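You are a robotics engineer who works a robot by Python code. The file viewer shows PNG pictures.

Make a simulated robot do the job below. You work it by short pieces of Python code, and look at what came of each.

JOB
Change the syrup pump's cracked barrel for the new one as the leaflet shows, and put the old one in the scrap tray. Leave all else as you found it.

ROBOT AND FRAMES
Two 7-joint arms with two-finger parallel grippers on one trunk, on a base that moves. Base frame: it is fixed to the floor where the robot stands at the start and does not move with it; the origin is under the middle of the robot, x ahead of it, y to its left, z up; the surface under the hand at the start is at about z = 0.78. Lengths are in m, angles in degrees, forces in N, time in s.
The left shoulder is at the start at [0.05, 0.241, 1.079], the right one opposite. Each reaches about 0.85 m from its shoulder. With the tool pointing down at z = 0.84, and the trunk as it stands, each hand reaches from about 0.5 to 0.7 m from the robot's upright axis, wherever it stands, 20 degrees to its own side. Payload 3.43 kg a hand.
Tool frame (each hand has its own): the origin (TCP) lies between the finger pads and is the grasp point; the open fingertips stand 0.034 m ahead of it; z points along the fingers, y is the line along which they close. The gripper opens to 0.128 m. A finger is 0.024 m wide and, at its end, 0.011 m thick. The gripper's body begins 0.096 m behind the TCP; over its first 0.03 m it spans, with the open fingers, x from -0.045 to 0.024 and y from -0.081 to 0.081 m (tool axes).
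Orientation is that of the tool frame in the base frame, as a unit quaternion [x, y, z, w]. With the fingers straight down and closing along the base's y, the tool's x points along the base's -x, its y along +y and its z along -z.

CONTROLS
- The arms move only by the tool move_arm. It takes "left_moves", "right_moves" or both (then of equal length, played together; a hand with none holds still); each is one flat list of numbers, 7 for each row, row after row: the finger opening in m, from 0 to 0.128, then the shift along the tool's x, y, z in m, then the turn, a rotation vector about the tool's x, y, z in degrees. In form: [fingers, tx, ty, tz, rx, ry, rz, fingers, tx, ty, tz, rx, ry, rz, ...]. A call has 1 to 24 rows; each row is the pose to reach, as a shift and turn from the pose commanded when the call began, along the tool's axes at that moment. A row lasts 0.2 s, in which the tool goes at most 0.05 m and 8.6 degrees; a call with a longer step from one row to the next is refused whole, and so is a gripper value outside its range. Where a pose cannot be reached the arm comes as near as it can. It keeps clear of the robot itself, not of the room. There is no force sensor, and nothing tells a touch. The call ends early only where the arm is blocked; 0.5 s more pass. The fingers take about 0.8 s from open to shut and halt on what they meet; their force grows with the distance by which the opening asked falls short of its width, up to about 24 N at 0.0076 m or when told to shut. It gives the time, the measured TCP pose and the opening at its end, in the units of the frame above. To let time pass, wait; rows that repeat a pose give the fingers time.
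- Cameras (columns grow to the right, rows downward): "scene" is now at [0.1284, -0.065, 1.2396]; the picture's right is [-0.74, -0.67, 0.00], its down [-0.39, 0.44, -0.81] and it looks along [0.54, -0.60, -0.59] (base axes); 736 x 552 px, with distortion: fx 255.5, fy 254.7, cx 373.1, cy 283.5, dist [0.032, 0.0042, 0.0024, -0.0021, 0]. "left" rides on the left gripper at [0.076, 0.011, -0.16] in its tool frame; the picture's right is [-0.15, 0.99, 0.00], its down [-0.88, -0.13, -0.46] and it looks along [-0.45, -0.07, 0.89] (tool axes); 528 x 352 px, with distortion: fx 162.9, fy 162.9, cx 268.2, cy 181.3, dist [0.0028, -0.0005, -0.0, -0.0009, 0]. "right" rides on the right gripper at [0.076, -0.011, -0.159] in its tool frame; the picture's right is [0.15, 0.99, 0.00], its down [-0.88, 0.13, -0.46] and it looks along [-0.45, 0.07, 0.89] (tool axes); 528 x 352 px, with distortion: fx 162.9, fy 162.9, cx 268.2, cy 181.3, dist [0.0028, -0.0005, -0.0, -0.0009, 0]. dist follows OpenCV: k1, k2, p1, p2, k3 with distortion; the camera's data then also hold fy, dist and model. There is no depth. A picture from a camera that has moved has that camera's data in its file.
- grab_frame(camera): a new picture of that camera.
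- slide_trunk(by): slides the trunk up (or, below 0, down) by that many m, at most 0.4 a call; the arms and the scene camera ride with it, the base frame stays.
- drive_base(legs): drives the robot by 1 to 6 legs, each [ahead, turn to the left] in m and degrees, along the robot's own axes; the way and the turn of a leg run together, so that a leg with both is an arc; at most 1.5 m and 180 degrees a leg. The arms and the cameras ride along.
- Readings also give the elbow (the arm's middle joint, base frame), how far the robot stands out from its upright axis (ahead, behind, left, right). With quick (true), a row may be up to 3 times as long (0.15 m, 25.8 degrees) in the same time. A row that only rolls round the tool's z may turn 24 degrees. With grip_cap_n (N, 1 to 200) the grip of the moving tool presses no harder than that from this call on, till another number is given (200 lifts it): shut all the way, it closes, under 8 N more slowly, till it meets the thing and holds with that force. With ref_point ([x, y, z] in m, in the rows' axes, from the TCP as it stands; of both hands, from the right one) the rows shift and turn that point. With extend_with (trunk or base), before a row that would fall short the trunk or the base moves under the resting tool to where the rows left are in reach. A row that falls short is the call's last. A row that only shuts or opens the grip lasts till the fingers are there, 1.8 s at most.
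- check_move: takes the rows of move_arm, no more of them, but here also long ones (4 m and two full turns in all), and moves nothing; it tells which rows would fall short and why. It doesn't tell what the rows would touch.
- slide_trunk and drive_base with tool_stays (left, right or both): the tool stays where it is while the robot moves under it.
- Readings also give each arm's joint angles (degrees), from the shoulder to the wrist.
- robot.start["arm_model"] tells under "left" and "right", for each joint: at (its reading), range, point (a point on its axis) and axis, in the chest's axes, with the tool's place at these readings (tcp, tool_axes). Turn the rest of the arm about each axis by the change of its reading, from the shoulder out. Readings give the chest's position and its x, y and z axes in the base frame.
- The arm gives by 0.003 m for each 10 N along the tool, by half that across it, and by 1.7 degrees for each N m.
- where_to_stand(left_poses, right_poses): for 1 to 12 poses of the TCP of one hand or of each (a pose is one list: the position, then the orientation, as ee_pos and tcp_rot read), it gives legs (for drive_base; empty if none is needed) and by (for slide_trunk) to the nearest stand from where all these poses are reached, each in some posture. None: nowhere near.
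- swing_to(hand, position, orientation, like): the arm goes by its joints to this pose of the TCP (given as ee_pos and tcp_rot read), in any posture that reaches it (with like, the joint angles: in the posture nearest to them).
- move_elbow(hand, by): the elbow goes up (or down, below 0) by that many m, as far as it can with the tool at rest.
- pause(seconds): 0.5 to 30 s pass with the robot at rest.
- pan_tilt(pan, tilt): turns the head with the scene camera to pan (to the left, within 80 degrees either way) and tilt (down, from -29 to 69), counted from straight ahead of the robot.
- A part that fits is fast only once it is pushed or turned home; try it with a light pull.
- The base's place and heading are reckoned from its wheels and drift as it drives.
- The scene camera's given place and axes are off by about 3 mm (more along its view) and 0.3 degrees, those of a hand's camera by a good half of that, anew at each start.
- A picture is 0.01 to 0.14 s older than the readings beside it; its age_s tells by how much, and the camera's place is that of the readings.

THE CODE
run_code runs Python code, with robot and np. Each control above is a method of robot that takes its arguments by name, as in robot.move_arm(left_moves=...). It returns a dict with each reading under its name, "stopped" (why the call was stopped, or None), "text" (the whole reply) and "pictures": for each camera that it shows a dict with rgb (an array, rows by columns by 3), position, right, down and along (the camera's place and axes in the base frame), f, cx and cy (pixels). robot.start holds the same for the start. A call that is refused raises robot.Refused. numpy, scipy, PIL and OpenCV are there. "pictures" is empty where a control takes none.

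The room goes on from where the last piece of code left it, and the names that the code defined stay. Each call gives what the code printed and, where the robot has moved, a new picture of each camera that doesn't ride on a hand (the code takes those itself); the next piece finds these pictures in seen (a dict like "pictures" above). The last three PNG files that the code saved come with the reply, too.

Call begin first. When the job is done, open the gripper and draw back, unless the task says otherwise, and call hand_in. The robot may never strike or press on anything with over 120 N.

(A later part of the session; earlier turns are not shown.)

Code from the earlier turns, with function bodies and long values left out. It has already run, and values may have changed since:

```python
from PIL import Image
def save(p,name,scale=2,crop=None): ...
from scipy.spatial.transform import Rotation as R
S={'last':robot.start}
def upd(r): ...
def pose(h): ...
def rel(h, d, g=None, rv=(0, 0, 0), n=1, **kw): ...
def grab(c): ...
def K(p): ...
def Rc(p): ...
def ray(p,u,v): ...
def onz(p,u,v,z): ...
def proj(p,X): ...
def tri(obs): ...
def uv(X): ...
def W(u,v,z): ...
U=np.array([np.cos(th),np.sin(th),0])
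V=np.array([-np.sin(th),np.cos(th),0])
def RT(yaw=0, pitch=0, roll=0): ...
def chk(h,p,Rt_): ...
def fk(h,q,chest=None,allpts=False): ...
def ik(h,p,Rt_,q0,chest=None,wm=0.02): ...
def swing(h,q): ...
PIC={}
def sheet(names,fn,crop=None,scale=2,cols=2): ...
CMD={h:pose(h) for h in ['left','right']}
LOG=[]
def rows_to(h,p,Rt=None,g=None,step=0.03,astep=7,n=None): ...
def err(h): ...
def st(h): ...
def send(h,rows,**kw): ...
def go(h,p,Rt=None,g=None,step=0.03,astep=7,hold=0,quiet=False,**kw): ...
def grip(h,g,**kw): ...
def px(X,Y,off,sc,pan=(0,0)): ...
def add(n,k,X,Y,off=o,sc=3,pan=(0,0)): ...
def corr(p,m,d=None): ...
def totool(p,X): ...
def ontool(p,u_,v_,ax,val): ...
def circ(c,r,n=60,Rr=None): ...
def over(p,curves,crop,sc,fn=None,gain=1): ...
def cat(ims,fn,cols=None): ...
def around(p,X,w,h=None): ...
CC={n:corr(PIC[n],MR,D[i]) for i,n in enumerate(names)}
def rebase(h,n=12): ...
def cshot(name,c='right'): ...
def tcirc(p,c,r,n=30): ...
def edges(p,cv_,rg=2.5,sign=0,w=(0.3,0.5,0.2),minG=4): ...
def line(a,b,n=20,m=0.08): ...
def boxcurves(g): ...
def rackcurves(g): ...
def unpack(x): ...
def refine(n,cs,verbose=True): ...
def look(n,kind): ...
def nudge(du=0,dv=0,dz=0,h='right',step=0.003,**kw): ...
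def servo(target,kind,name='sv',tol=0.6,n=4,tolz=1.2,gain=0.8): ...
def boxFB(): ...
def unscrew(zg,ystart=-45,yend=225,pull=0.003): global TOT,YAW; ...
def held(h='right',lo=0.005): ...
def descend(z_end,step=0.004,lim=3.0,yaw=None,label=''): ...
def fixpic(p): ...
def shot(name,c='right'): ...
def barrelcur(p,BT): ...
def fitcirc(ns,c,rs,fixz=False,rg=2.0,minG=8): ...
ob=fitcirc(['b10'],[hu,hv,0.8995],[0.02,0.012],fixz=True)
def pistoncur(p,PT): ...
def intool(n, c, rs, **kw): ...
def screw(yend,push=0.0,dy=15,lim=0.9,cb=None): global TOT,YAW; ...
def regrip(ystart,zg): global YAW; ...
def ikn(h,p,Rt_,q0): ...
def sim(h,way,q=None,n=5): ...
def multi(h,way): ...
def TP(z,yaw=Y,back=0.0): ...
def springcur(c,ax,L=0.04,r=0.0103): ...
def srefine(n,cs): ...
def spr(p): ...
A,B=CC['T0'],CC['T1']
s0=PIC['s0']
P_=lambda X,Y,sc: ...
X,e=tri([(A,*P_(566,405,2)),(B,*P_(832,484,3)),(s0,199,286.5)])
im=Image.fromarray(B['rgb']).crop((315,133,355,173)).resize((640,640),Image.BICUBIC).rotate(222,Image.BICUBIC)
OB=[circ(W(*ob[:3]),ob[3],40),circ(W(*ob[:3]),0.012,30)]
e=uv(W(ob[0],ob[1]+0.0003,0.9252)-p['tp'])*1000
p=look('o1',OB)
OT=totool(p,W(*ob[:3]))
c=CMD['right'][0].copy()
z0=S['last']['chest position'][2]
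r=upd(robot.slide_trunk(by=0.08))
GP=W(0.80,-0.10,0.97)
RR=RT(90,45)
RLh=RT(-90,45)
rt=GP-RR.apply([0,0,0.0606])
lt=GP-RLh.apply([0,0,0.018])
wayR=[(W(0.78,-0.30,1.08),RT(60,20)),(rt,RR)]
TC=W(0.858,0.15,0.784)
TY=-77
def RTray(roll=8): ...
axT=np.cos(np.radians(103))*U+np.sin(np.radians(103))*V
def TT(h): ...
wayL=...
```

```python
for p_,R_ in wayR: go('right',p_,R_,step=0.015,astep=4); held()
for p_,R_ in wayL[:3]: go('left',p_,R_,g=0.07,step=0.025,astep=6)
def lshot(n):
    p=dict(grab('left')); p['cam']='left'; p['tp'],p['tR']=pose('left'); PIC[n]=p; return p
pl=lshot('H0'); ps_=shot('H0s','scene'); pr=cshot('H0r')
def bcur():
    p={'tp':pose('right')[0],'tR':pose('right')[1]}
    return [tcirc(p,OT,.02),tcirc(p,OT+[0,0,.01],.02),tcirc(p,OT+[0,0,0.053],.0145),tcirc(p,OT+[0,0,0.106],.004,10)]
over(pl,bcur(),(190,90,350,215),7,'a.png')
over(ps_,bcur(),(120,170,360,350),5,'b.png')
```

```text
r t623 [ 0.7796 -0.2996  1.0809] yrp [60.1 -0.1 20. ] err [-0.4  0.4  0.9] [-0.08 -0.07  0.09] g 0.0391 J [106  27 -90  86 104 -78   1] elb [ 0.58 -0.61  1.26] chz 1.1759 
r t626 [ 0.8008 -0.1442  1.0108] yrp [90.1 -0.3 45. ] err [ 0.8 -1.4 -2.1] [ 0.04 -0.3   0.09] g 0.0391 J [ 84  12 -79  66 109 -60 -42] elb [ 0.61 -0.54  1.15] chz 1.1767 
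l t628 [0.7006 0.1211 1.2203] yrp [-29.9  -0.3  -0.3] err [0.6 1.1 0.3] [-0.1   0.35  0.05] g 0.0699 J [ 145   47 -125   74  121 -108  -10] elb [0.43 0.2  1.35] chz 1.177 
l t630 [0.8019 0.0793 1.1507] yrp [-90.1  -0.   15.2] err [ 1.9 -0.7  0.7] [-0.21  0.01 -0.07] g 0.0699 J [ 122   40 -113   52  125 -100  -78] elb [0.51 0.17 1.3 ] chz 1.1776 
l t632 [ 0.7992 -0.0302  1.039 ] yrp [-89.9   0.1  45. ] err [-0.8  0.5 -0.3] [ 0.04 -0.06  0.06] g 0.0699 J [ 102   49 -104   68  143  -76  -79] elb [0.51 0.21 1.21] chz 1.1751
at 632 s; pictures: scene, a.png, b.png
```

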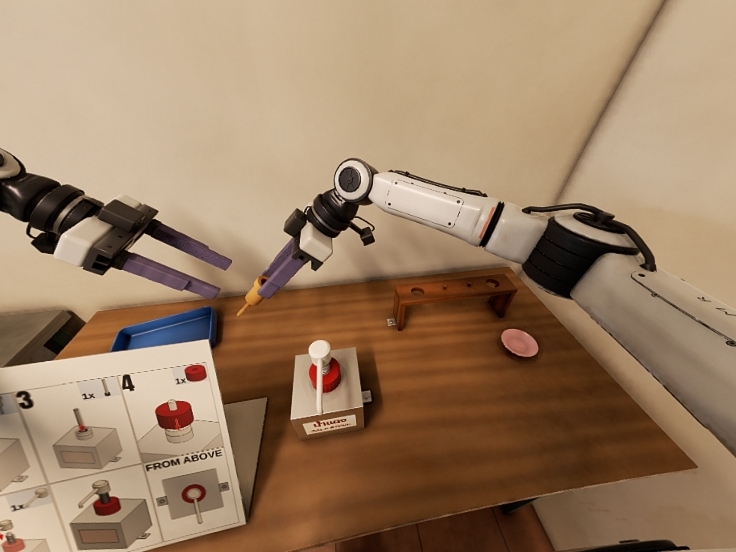

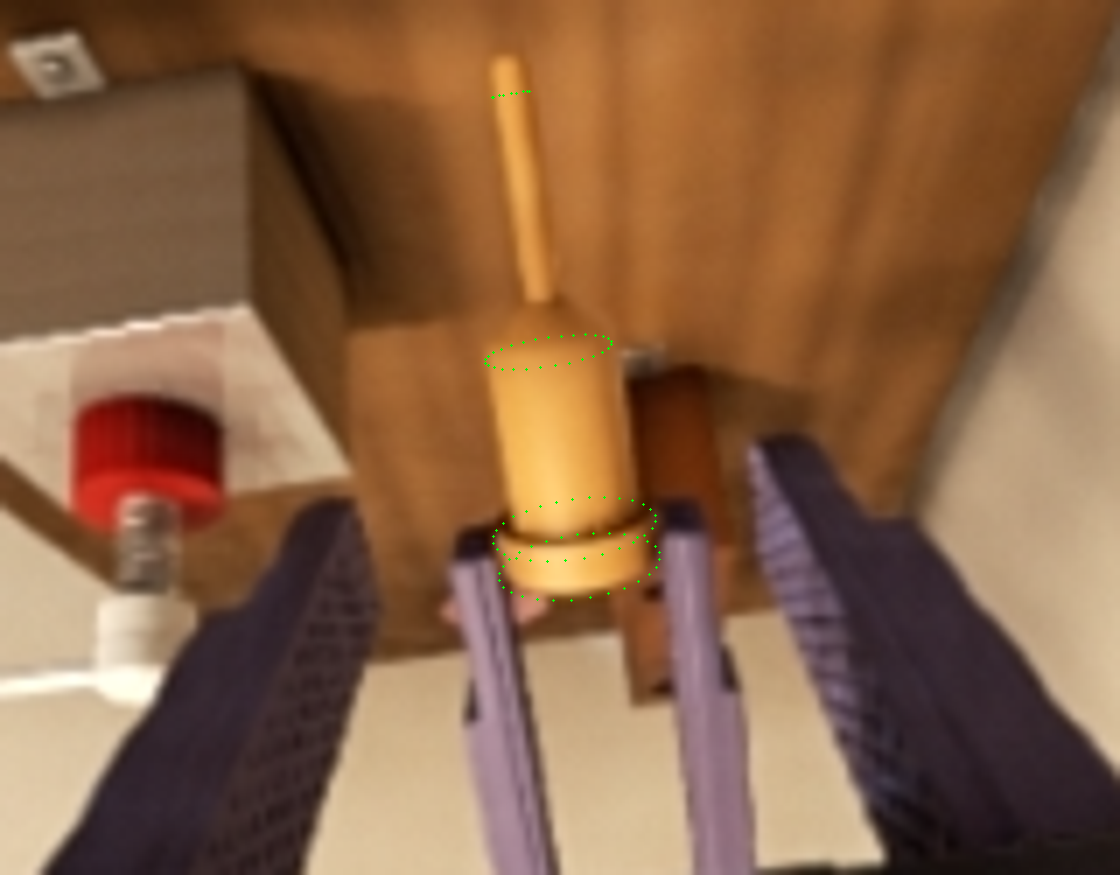

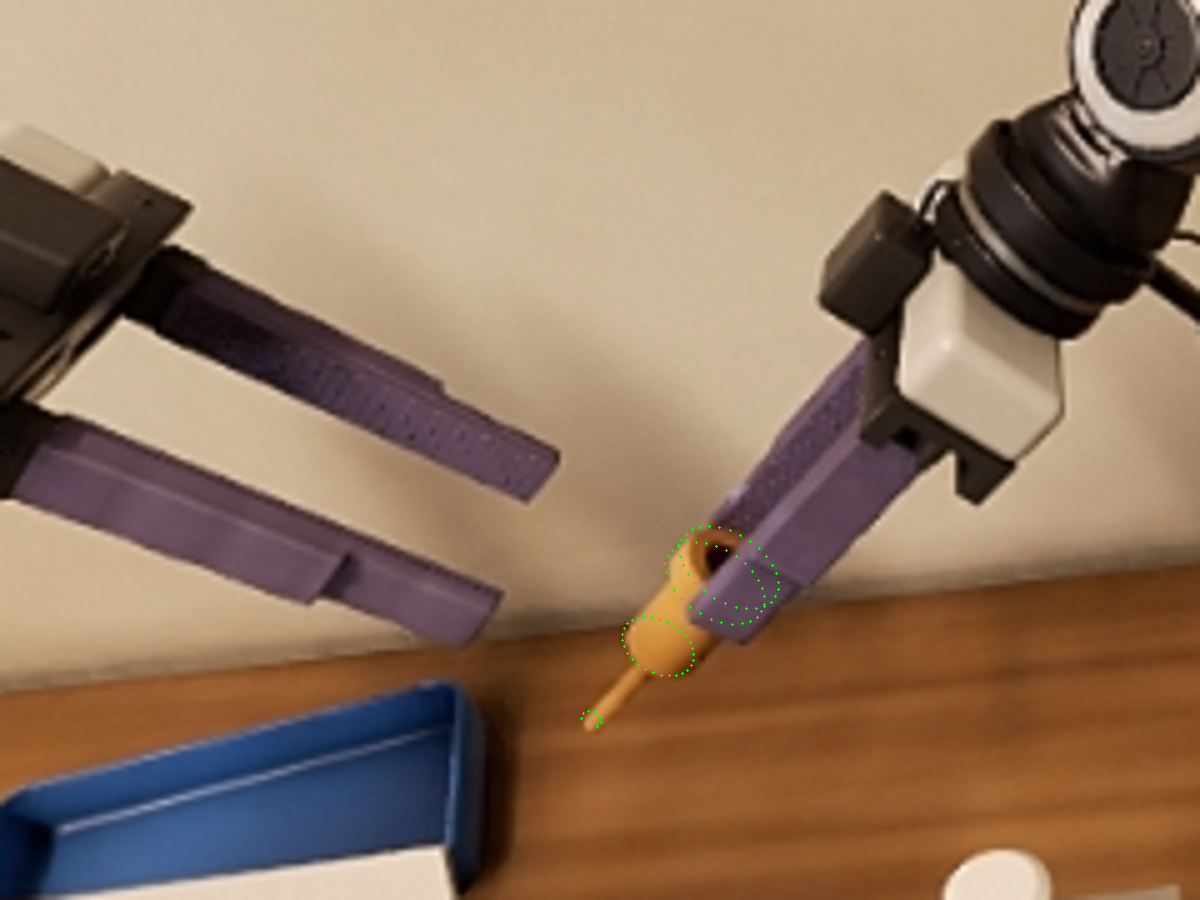

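```python
go('left',lt,RLh,step=0.012,hold=2)
pl=lshot('H1'); ps_=shot('H1s','scene')
print(totool(pl,pose('right')[0]+pose('right')[1].apply([0,0,0.0606])))
over(pl,[],(205,90,335,215),7,'a.png')
over(ps_,[],(160,220,320,340),7,'b.png')
```

```text
l t635 [ 0.7988 -0.0879  0.9849] yrp [-89.8   0.1  44.8] err [-1.2 -0.6  2.2] [ 0.15 -0.08  0.18] g 0.0699 J [  96   45 -106   73  142  -65  -78] elb [0.52 0.19 1.2 ] chz 1.1787 
[0.0019 0.0017 0.0207]
at 635 s; pictures: scene, a.png, b.png
```

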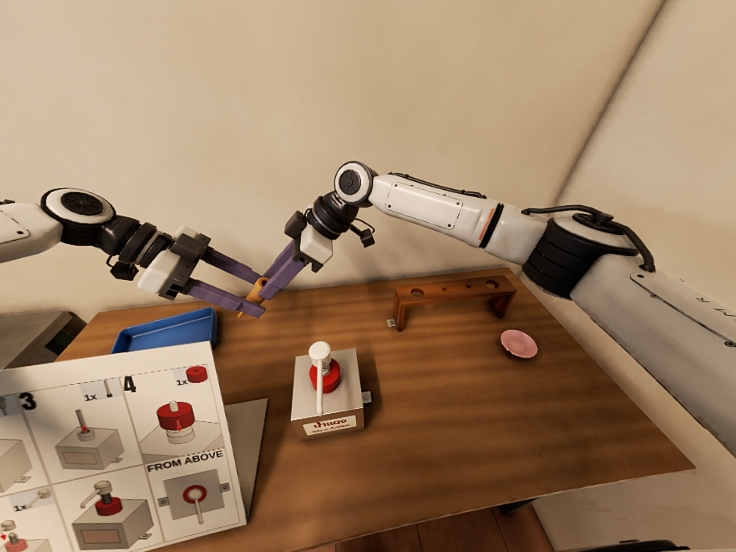

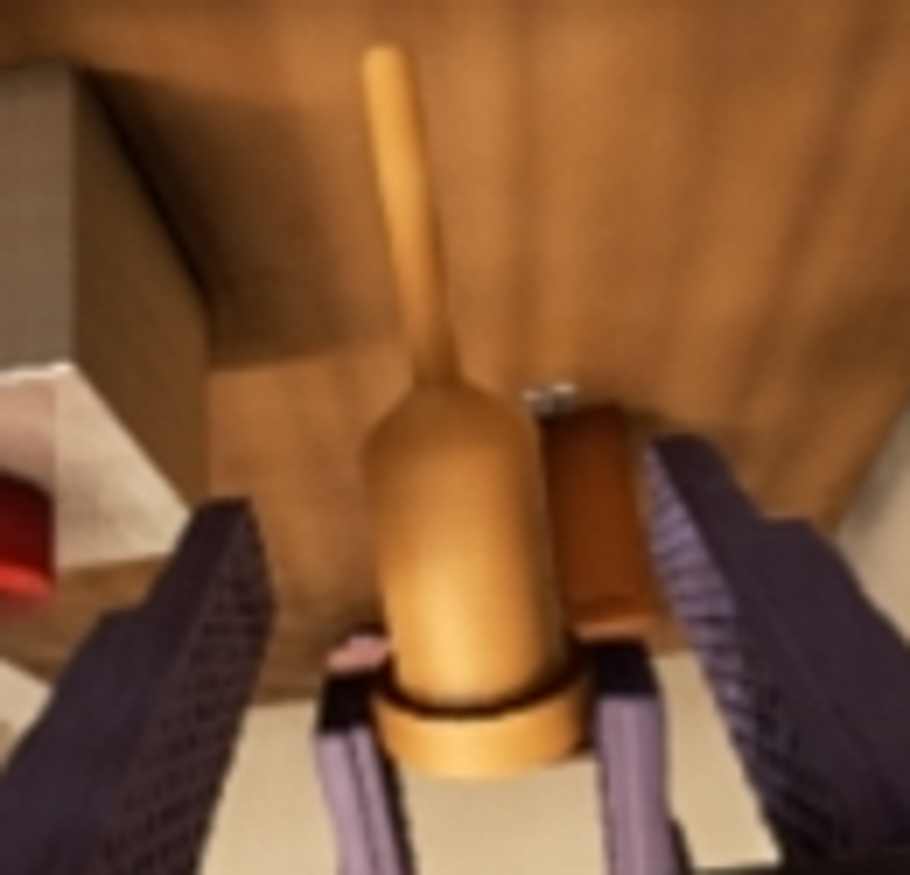

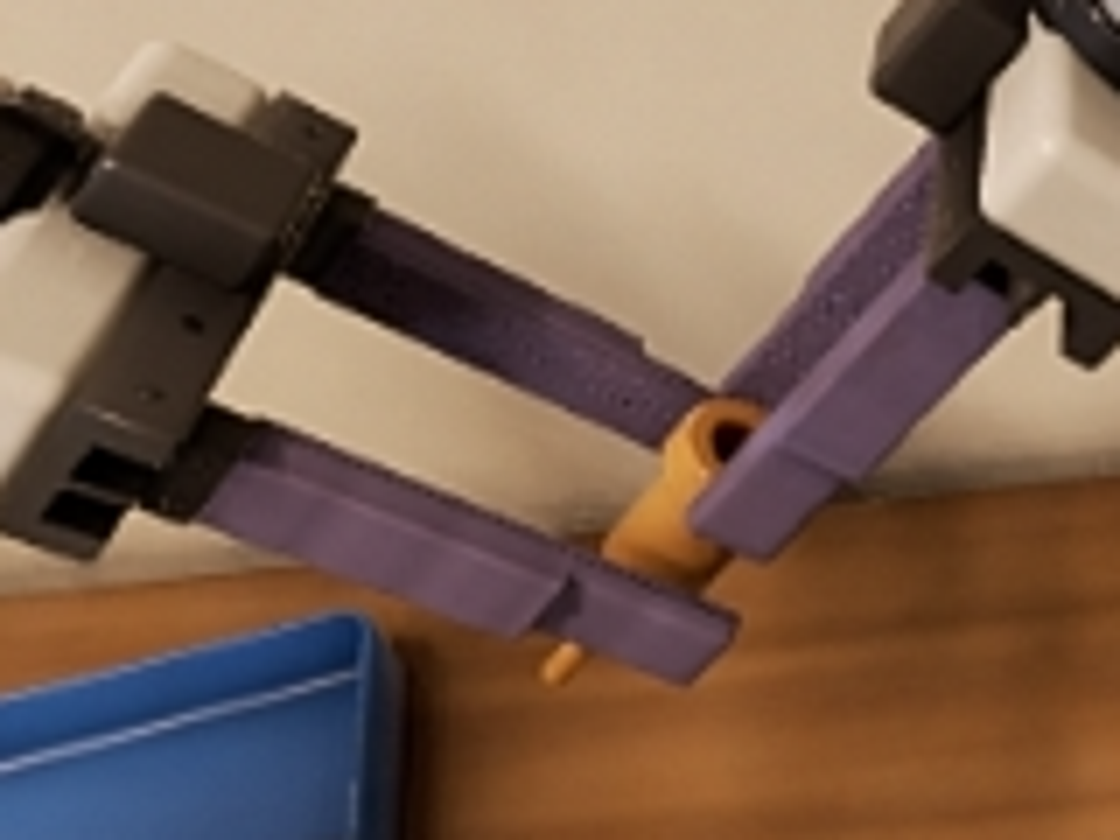

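```python
grip('left',0.0); w=S['last']['left_grip_width']
assert 0.024<w<0.032, w
grip('right',0.065)
go('right',rt-RR.apply([0,0,0.07]),RR,step=0.015); held('left')
go('right',W(0.72,-0.42,1.12),RT(45,10),step=0.025,astep=6); held('left')
pl=lshot('H2')
over(pl,[],(205,90,335,215),6,'a.png')
```

```text
l t636 [ 0.7993 -0.0881  0.9851] yrp [-89.6   0.1  44.9] err [-0.7 -0.8  2.4] [ 0.08 -0.1   0.36] g 0.0288 J [  96   45 -106   73  142  -65  -78] elb [0.52 0.19 1.2 ] chz 1.1787 
r t637 [ 0.8007 -0.1443  1.0127] yrp [90.2  0.  45.1] err [ 0.7 -1.4 -0.2] [0.12 0.03 0.22] g 0.065 J [ 84  12 -80  66 110 -60 -43] elb [ 0.61 -0.54  1.15] chz 1.1787 
r t638 [ 0.8001 -0.1933  1.0634] yrp [90.  -0.1 45.1] err [ 0.1 -1.   1.1] [ 0.08 -0.15 -0.02] g 0.065 J [ 88  19 -76  71 112 -66 -42] elb [ 0.6  -0.58  1.17] chz 1.1787 
r t641 [ 0.7191 -0.4203  1.1194] yrp [45.2 -0.1 10.3] err [-0.9 -0.3 -0.6] [ 0.14 -0.23  0.18] g 0.065 J [113  42 -89  98 107 -94  14] elb [ 0.52 -0.69  1.27] chz 1.1781
at 641 s; pictures: scene, a.png
```

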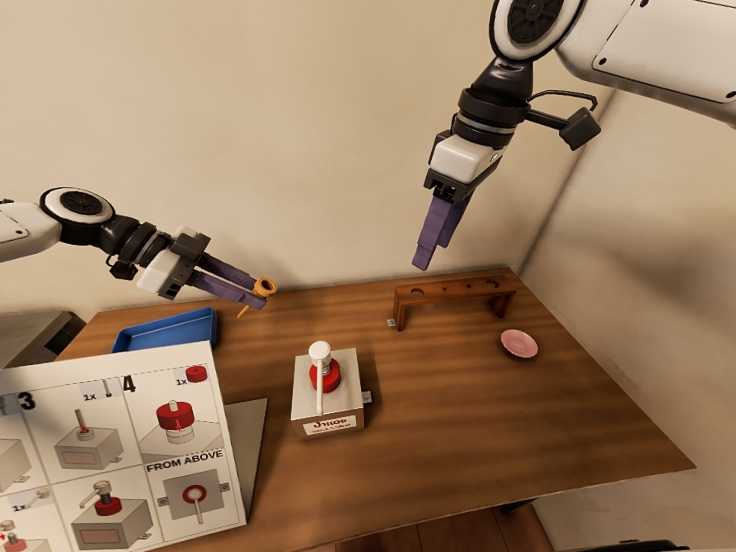

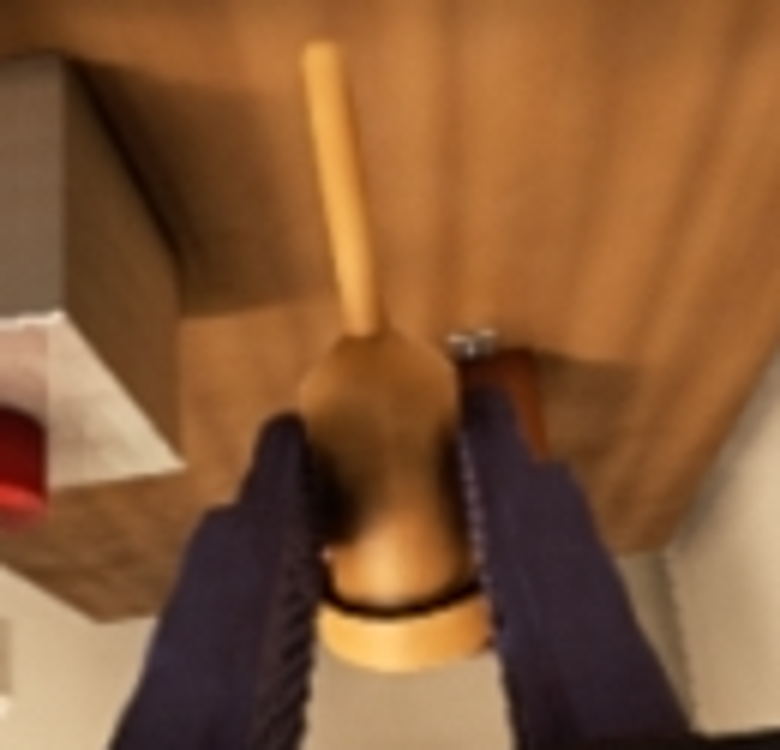

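```python
go('left',W(0.79,0.0,0.98),RT(-85,30),step=0.015,astep=4); held('left')
Rl=R.from_rotvec(-np.radians(15)*axT)*RT(TY)
go('left',W(0.785,0.10,0.97),Rl,step=0.015,astep=4); held('left'); pl0=lshot('H3')
go('left',TT(0.10),RTray(),step=0.012,astep=4,hold=1); held('left'); pl=lshot('H4'); ps_=shot('H4s','scene')
def traycur(c=TC,z=0.817,L=0.185,Wd=0.12):
    n=np.cross(axT,[0,0,1]); C=[np.r_[c[:2],z]+a*axT*L/2+b*n*Wd/2 for a,b in [(-1,-1),(-1,1),(1,1),(1,-1)]]
    return [line(C[i],C[(i+1)%4],20,0) for i in range(4)]
over(pl,traycur(),(170,50,370,220),5,'a.png')
over(pl0,[],(200,50,400,220),5,'b.png')
over(ps_,traycur(),(40,150,260,380),4,'c.png')
```

```text
l t643 [ 0.7898 -0.0001  0.9821] yrp [-85.    0.1  30. ] err [-0.2 -0.1  2.1] [ 0.02 -0.1  -0.04] g 0.0288 J [ 106   51 -114   77  131  -69  -70] elb [0.5  0.21 1.23] chz 1.1784 
l t645 [0.7842 0.1004 0.9715] yrp [-77.2  15.1  -0.2] err [-0.8  0.4  1.5] [ 0.25 -0.03 -0.12] g 0.0288 J [ 118   55 -125   95   93  -68  -41] elb [0.47 0.23 1.25] chz 1.1739 
l t647 [0.8586 0.1341 0.9233] yrp [-77.2   7.8   0.1] err [-0.8  1.3  1.5] [-0.09  0.15 -0.17] g 0.0288 J [ 102   40 -119   58  106  -70  -64] elb [0.54 0.17 1.21] chz 1.174
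at 647 s; pictures: scene, a.png, b.png, c.png
```

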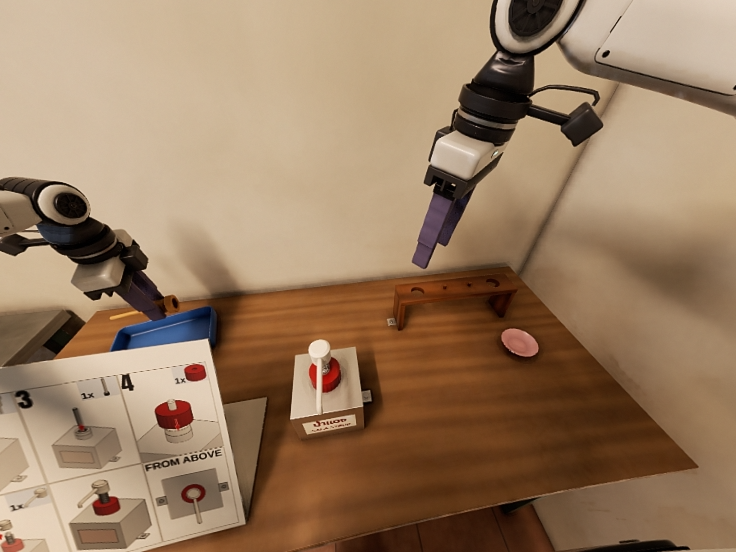

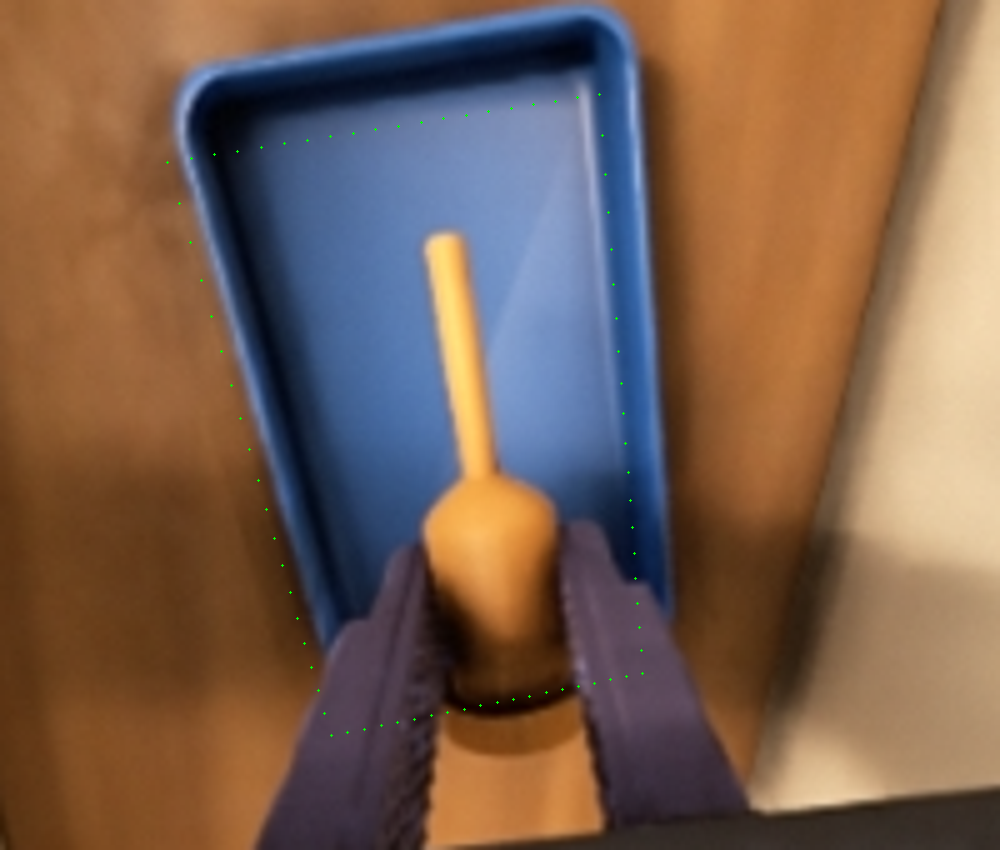

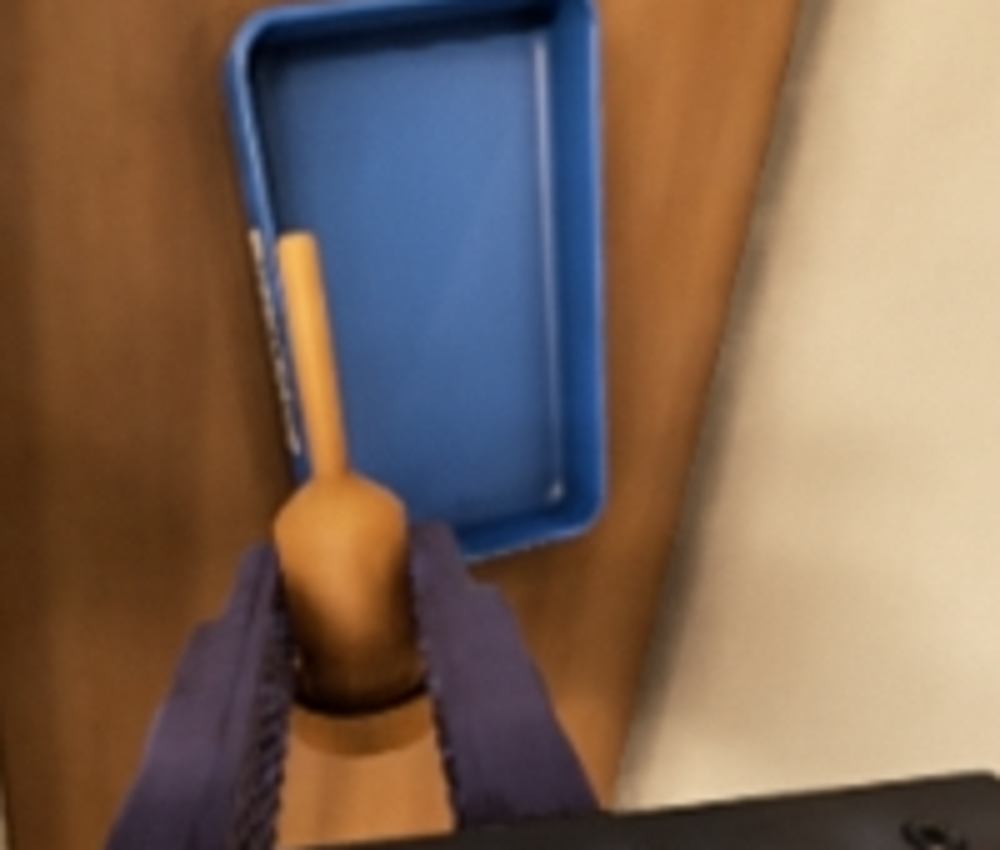

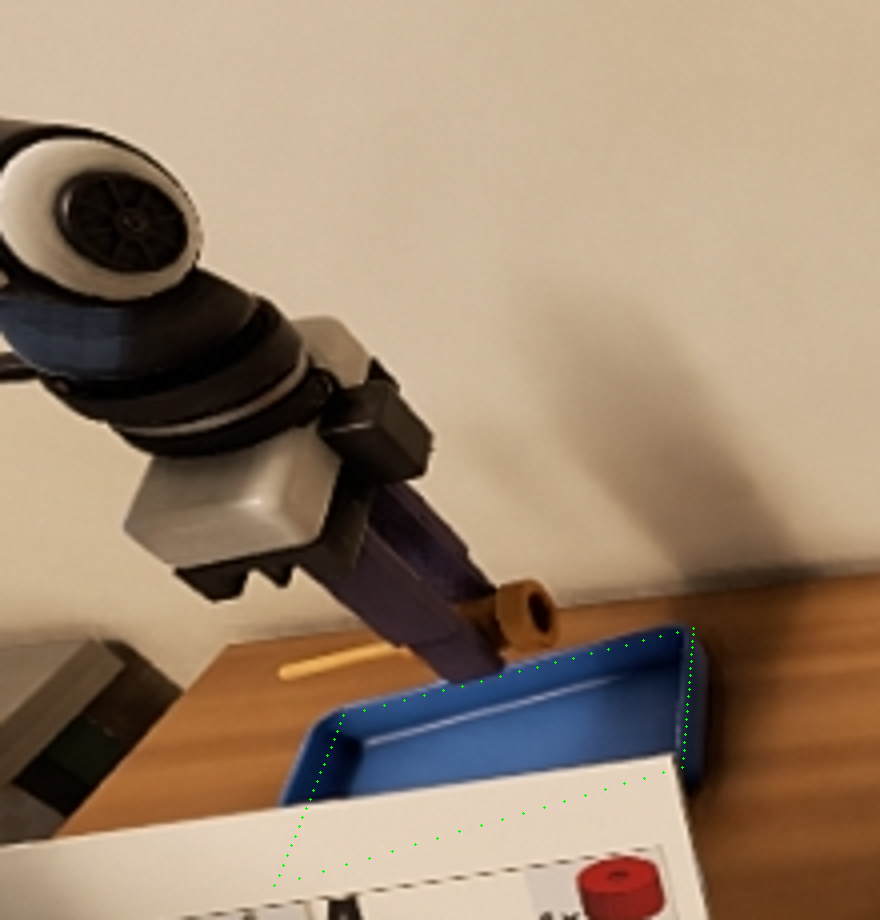

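```python
def clear():
    P=fk('left',S['last']['left_joint angles'],None,True); out=[]
    edge=np.array([W(0.634,v_,1.043) for v_ in np.linspace(-0.085,0.34,40)])
    for a,b in [(P[1],P[3]),(P[3],P[5])]:
        pts_=a+np.linspace(0,1,30)[:,None]*(b-a); out.append(np.min(np.linalg.norm(pts_[:,None]-edge[None],axis=2)))
    return np.round(out,3)
TC=W(0.862,0.161,0.784)
print(clear())
r=upd(robot.move_elbow(hand='left',by=0.05)); st('left'); print(clear())
for h_ in [0.06,0.025]:
    go('left',TT(h_),RTray(),step=0.01,hold=1); held('left'); print(clear())
    if clear().min()<0.085: break
pl=lshot('H5'); over(pl,[],(150,10,390,220),4,'a.png')
r=upd(robot.pan_tilt(pan=15,tilt=30))
```

```text
[0.198 0.151]
l t648 [0.8586 0.135  0.9238] yrp [-77.2   7.9  -0. ] err [-0.8  2.2  2. ] [ 0.01  0.1  -0.16] g 0.0288 J [ 111   35 -141   58  124  -62  -68] elb [0.54 0.15 1.25] chz 1.1757 
[0.23  0.171]
l t650 [0.8628 0.1444 0.8817] yrp [-77.2   7.9  -0. ] err [-0.6  0.6 -0.1] [ 0.01  0.1  -0.16] g 0.0288 J [ 101   37 -131   54  116  -62  -68] elb [0.55 0.16 1.22] chz 1.1787 
[0.192 0.135]
l t651 [0.8628 0.1442 0.8479] yrp [-77.2   8.    0. ] err [-0.5  0.4  1.1] [-0.04  0.   -0.17] g 0.0288 J [  95   37 -126   52  112  -61  -68] elb [0.55 0.16 1.18] chz 1.1737 
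[0.166 0.106]
at 652 s; pictures: scene, a.png
```

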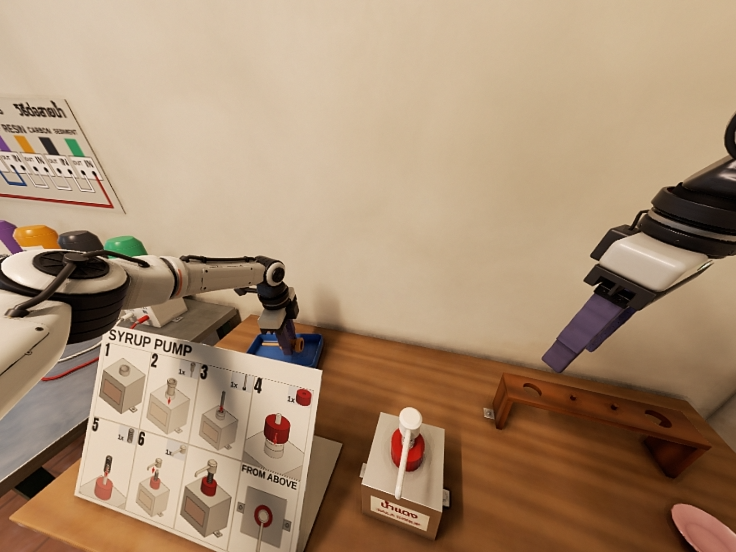

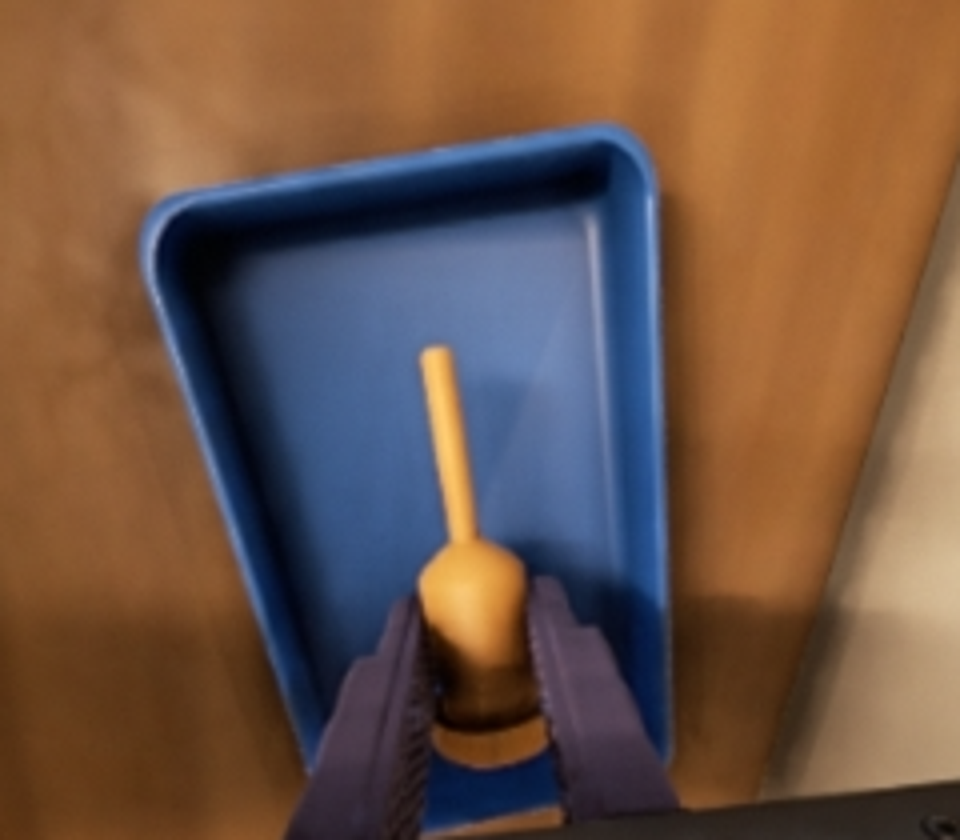

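```python
st('left'); st('right')
print(clear())
lshot('t0')
```

```text
l t652 [0.8628 0.1444 0.8478] yrp [-77.2   7.9  -0. ] err [-0.6  0.6  1. ] [ 0.01  0.1  -0.16] g 0.0288 J [  95   37 -126   52  112  -61  -68] elb [0.55 0.16 1.18] chz 1.1738 
r t652 [ 0.7192 -0.42    1.1193] yrp [45.3 -0.1 10.3] err [-0.8 -0.  -0.7] [ 0.13 -0.23  0.3 ] g 0.065 J [115  42 -90  98 108 -94  14] elb [ 0.53 -0.69  1.28] chz 1.1738 
[0.166 0.106]
at 652 s; pictures: none, as the robot has not moved
```

```python
r=robot.move_elbow(hand='left',by=0.04); upd(r); st('left'); print(clear())
go('left',TT(0.012),RTray(),step=0.01); print(clear())
p=lshot('t1'); save(p,'t1.png',2)
```

```text
l t653 [0.8626 0.1446 0.8474] yrp [-77.2   7.9  -0. ] err [-0.8  0.7  0.6] [ 0.01  0.1  -0.16] g 0.0288 J [ 101   32 -143   52  128  -54  -72] elb [0.56 0.14 1.21] chz 1.1767 
[0.184 0.119]
l t654 [0.8636 0.1451 0.8349] yrp [-77.2   8.    0. ] err [0.3 1.3 1.1] [-0.04  0.   -0.17] g 0.0288 J [  98   32 -140   50  125  -54  -71] elb [0.56 0.14 1.2 ] chz 1.1786 
[0.174 0.11 ]
at 654 s; pictures: scene, t1.png
```

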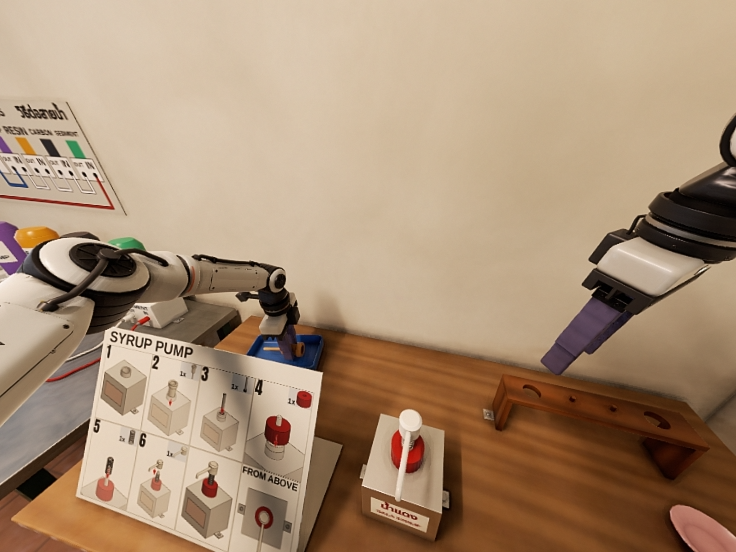

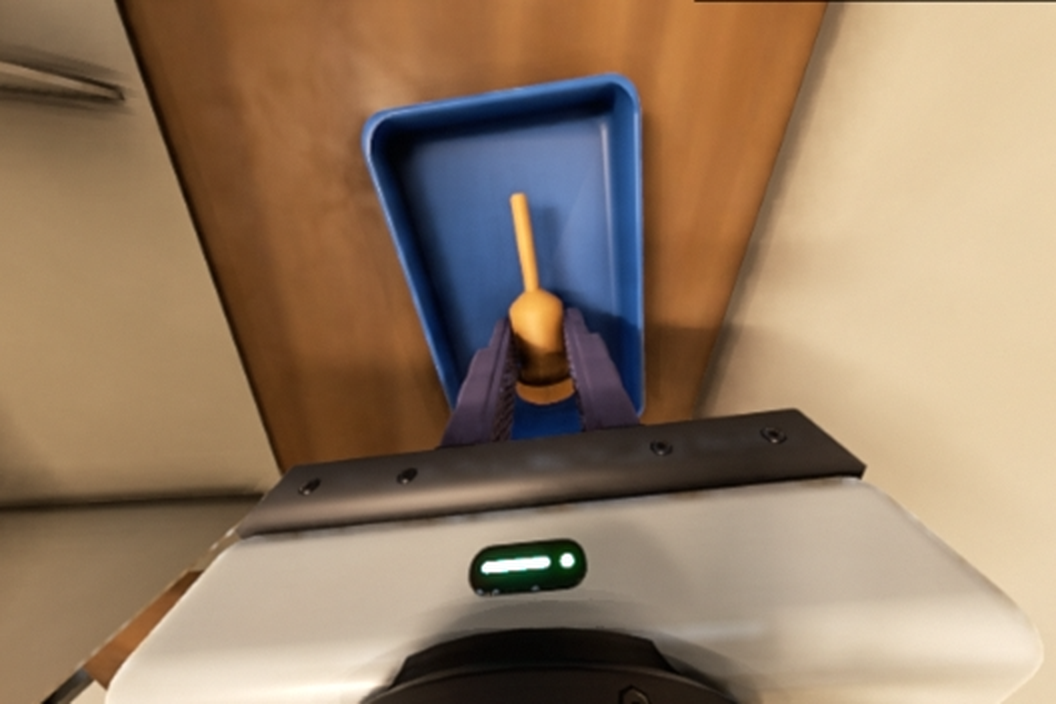

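```python
for hgt in (0.008,0.005,0.002,0.0):
    go('left',TT(hgt),RTray(),step=0.005); print(hgt,clear())
    e,a=err('left')
    if e[2]>2.0: break
p=lshot('t2'); save(p,'t2.png',2)
```

```text
l t654 [0.8629 0.1441 0.8309] yrp [-77.2   7.9  -0. ] err [-0.5  0.2  1.1] [ 0.01  0.1  -0.16] g 0.0288 J [  97   32 -140   50  125  -54  -71] elb [0.56 0.14 1.2 ] chz 1.1786 
0.008 [0.17  0.107]
l t655 [0.8627 0.1439 0.8279] yrp [-77.2   7.9  -0. ] err [-0.7  0.1  1.1] [ 0.01  0.1  -0.16] g 0.0288 J [  95   33 -136   50  121  -54  -70] elb [0.56 0.15 1.19] chz 1.1833 
0.005 [0.167 0.103]
l t656 [0.8639 0.1442 0.8238] yrp [-77.2   7.9  -0. ] err [ 0.5  0.3 -0. ] [ 0.01  0.1  -0.16] g 0.0288 J [  95   33 -136   49  121  -54  -70] elb [0.56 0.14 1.19] chz 1.1833 
0.002 [0.165 0.101]
l t656 [0.8632 0.1432 0.8233] yrp [-77.2   7.9   0.1] err [-0.2 -0.7  1.5] [-0.14  0.05 -0.17] g 0.0288 J [  94   34 -133   49  119  -55  -70] elb [0.56 0.14 1.19] chz 1.1794 
0.0 [0.16  0.097]
at 657 s; pictures: scene, t2.png
```

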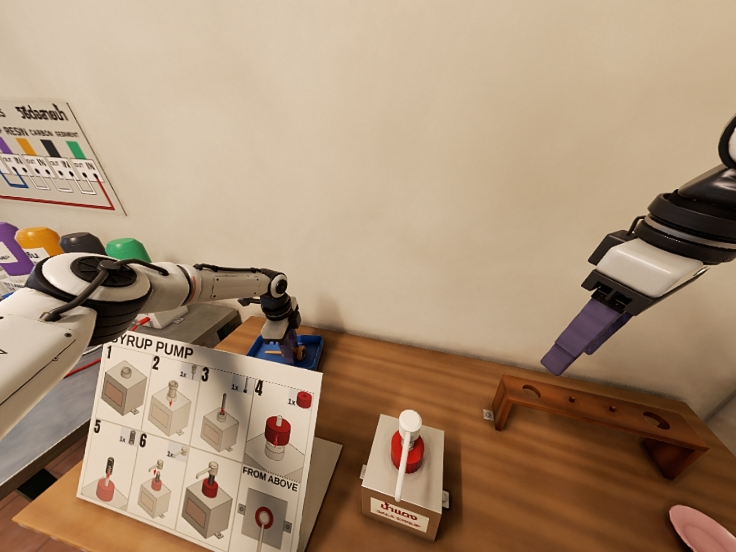

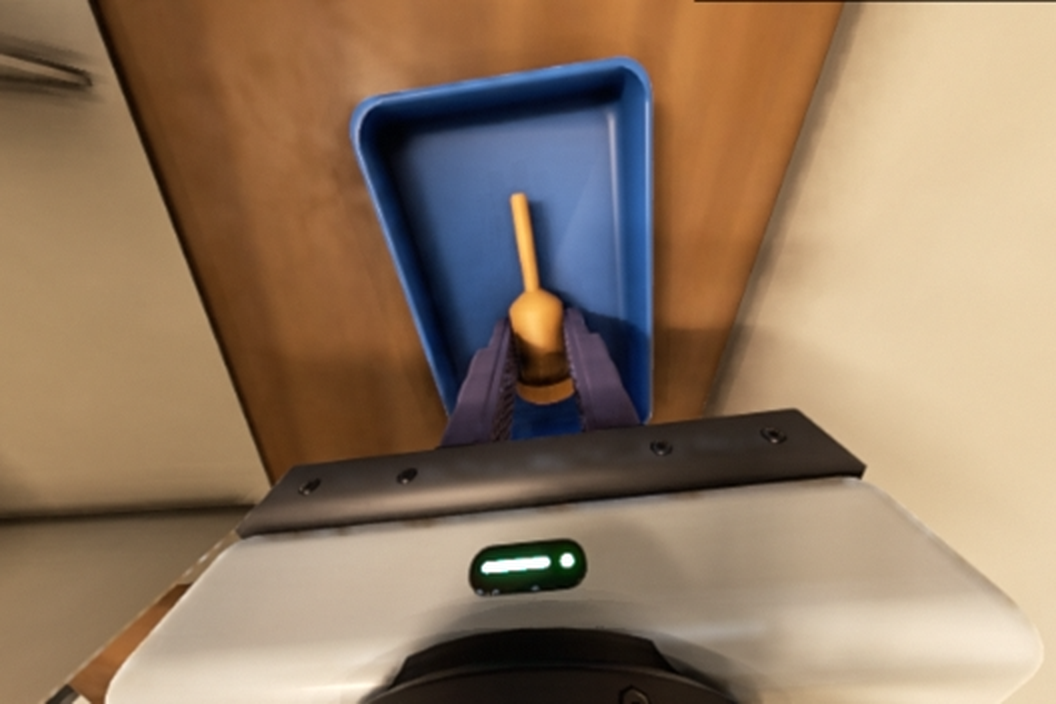

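```python
go('left',TT(-0.002),RTray(),step=0.005); print(clear())
e,a=err('left')
if e[2]>2.0: go('left',TT(0.0),RTray(),step=0.005)
grip('left',0.037)
grip('left',0.052)
p=lshot('t3'); save(p,'t3.png',2)
```

```text
l t657 [0.8637 0.1434 0.8241] yrp [-77.    8.2   0.2] err [ 0.3 -0.5  4.3] [-0.16 -0.21 -0.02] g 0.0288 J [  93   34 -131   49  117  -56  -70] elb [0.56 0.15 1.18] chz 1.1779 
[0.157 0.093]
l t658 [0.8638 0.145  0.8236] yrp [-77.1   7.9   0.1] err [0.4 1.1 1.8] [-0.15  0.06 -0.09] g 0.0288 J [  93   34 -130   49  117  -56  -70] elb [0.56 0.15 1.18] chz 1.1778 
l t659 [0.864  0.143  0.8234] yrp [-77.1   7.9   0.1] err [ 0.7 -0.8  1.6] [-0.15  0.06 -0.09] g 0.0368 J [  93   34 -131   50  116  -56  -69] elb [0.56 0.15 1.18] chz 1.1778 
l t660 [0.8634 0.1445 0.8225] yrp [-77.1   7.9   0.1] err [0.  0.6 0.7] [-0.15  0.06 -0.09] g 0.052 J [  93   34 -130   49  117  -56  -70] elb [0.56 0.15 1.18] chz 1.1778
at 660 s; pictures: scene, t3.png
```

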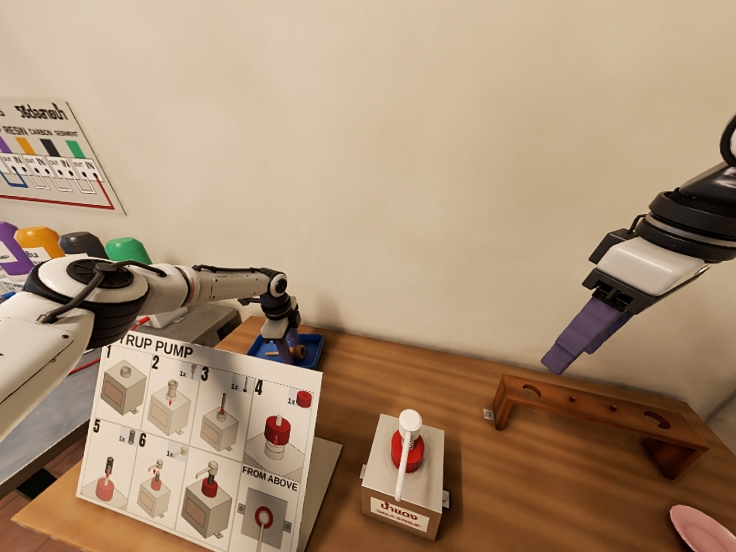

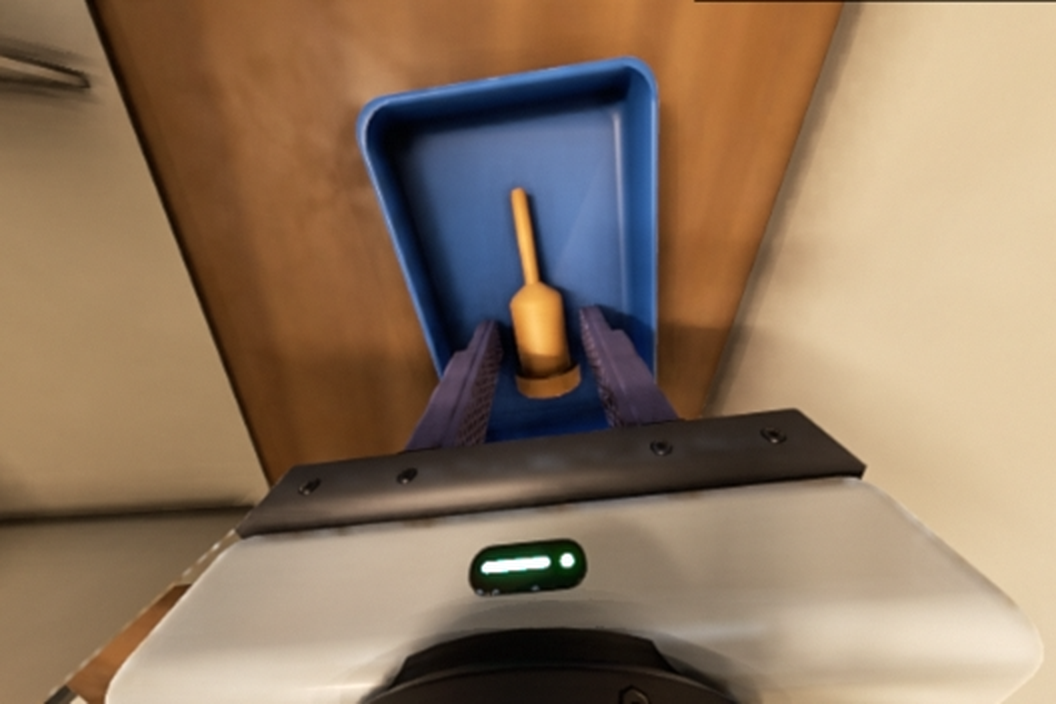

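```python
go('left',TT(0.03),RTray(),step=0.012); print(clear())
go('left',TT(0.15),RTray(),step=0.025); print(clear())
p=lshot('t4'); save(p,'t4.png',2)
```

```text
l t661 [0.8649 0.1432 0.853 ] yrp [-77.1   7.9   0.1] err [ 1.5 -0.7  1.2] [-0.15  0.06 -0.09] g 0.052 J [  96   37 -125   52  111  -62  -67] elb [0.55 0.16 1.19] chz 1.1711 
[0.167 0.108]
l t662 [0.8632 0.1431 0.9729] yrp [-77.1   7.9   0.1] err [-0.2 -0.8  1.1] [-0.15  0.06 -0.09] g 0.052 J [ 108   40 -120   55  109  -76  -66] elb [0.53 0.17 1.23] chz 1.1703 
[0.218 0.183]
at 662 s; pictures: scene, t4.png
```

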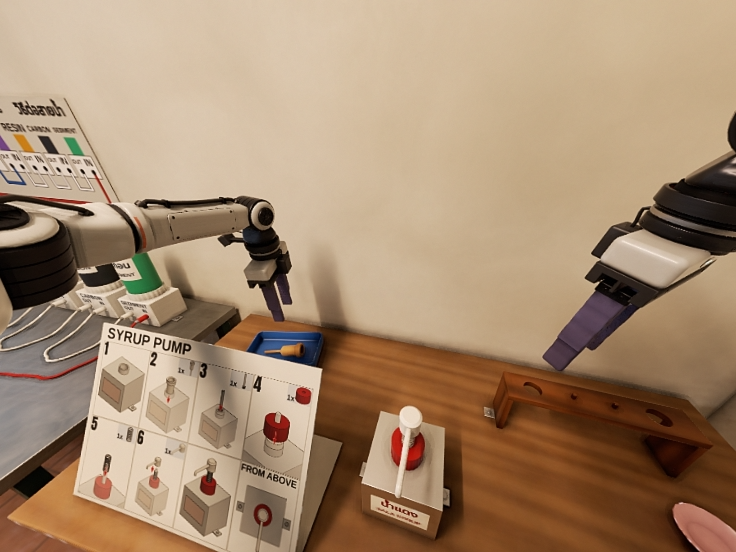

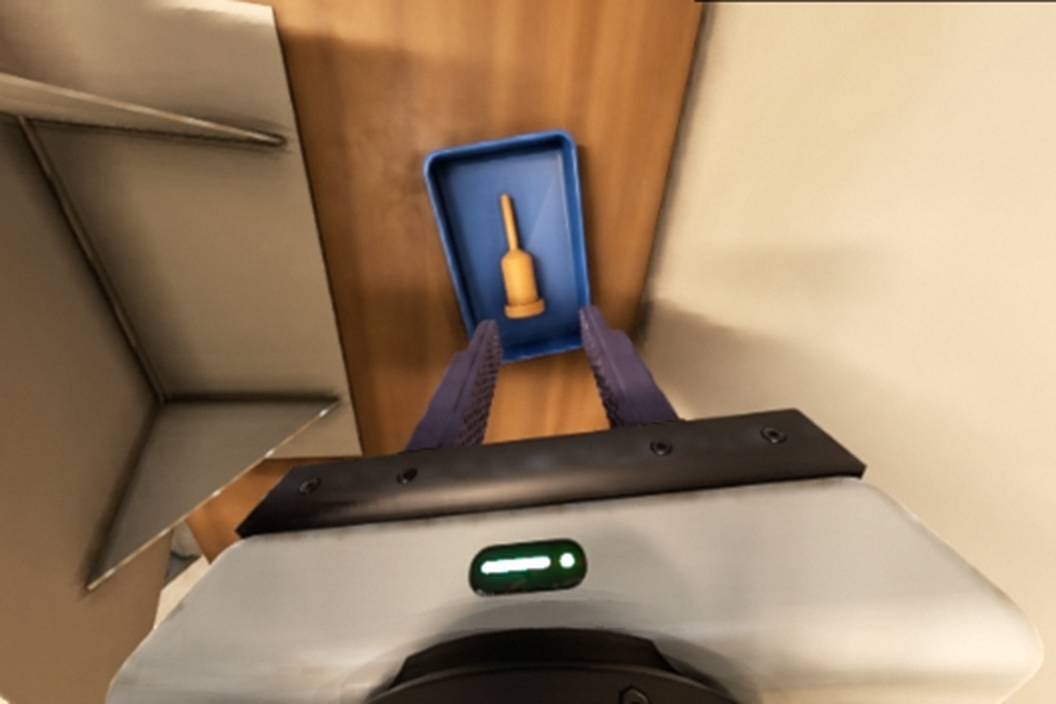

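```python
go('left',W(0.84,0.14,1.10),RTray(),step=0.03); print(clear())
go('left',W(0.77,0.13,1.20),RTray(),step=0.03); print(clear())
grip('left',0.128)
grip('right',0.128)
r=robot.pause(seconds=2); upd(r)
p=lshot('t5'); save(p,'t5.png',2)
q=shot('t6','right'); save(q,'t6.png',2)
s=shot('t7','scene'); save(s,'t7.png',3,(220,300,520,552))
```

```text
l t664 [0.8411 0.1392 1.1015] yrp [-77.    8.1   0.1] err [ 1.1 -0.8  1.5] [-0.1  -0.1  -0.01] g 0.052 J [ 120   40 -117   55  109  -90  -66] elb [0.51 0.17 1.29] chz 1.1695 
[0.273 0.261]
l t665 [0.7704 0.1293 1.2012] yrp [-77.    8.2   0. ] err [ 0.4 -0.7  1.2] [-0.   -0.16 -0.01] g 0.052 J [ 135   44 -117   65  112 -102  -61] elb [0.46 0.19 1.33] chz 1.1715 
[0.326 0.33 ]
l t666 [0.7702 0.1292 1.2002] yrp [-77.    8.    0.1] err [ 0.2 -0.8  0.2] [-0.05 -0.   -0.01] g 0.128 J [ 135   44 -117   66  112 -102  -61] elb [0.46 0.19 1.33] chz 1.1715 
r t668 [ 0.7197 -0.4188  1.1194] yrp [45.3 -0.1 10.3] err [-0.3  1.2 -0.6] [ 0.13 -0.23  0.3 ] g 0.1281 J [115  42 -90  98 109 -94  14] elb [ 0.53 -0.69  1.27] chz 1.1715
at 670 s; pictures: scene, t5.png, t6.png, t7.png
```

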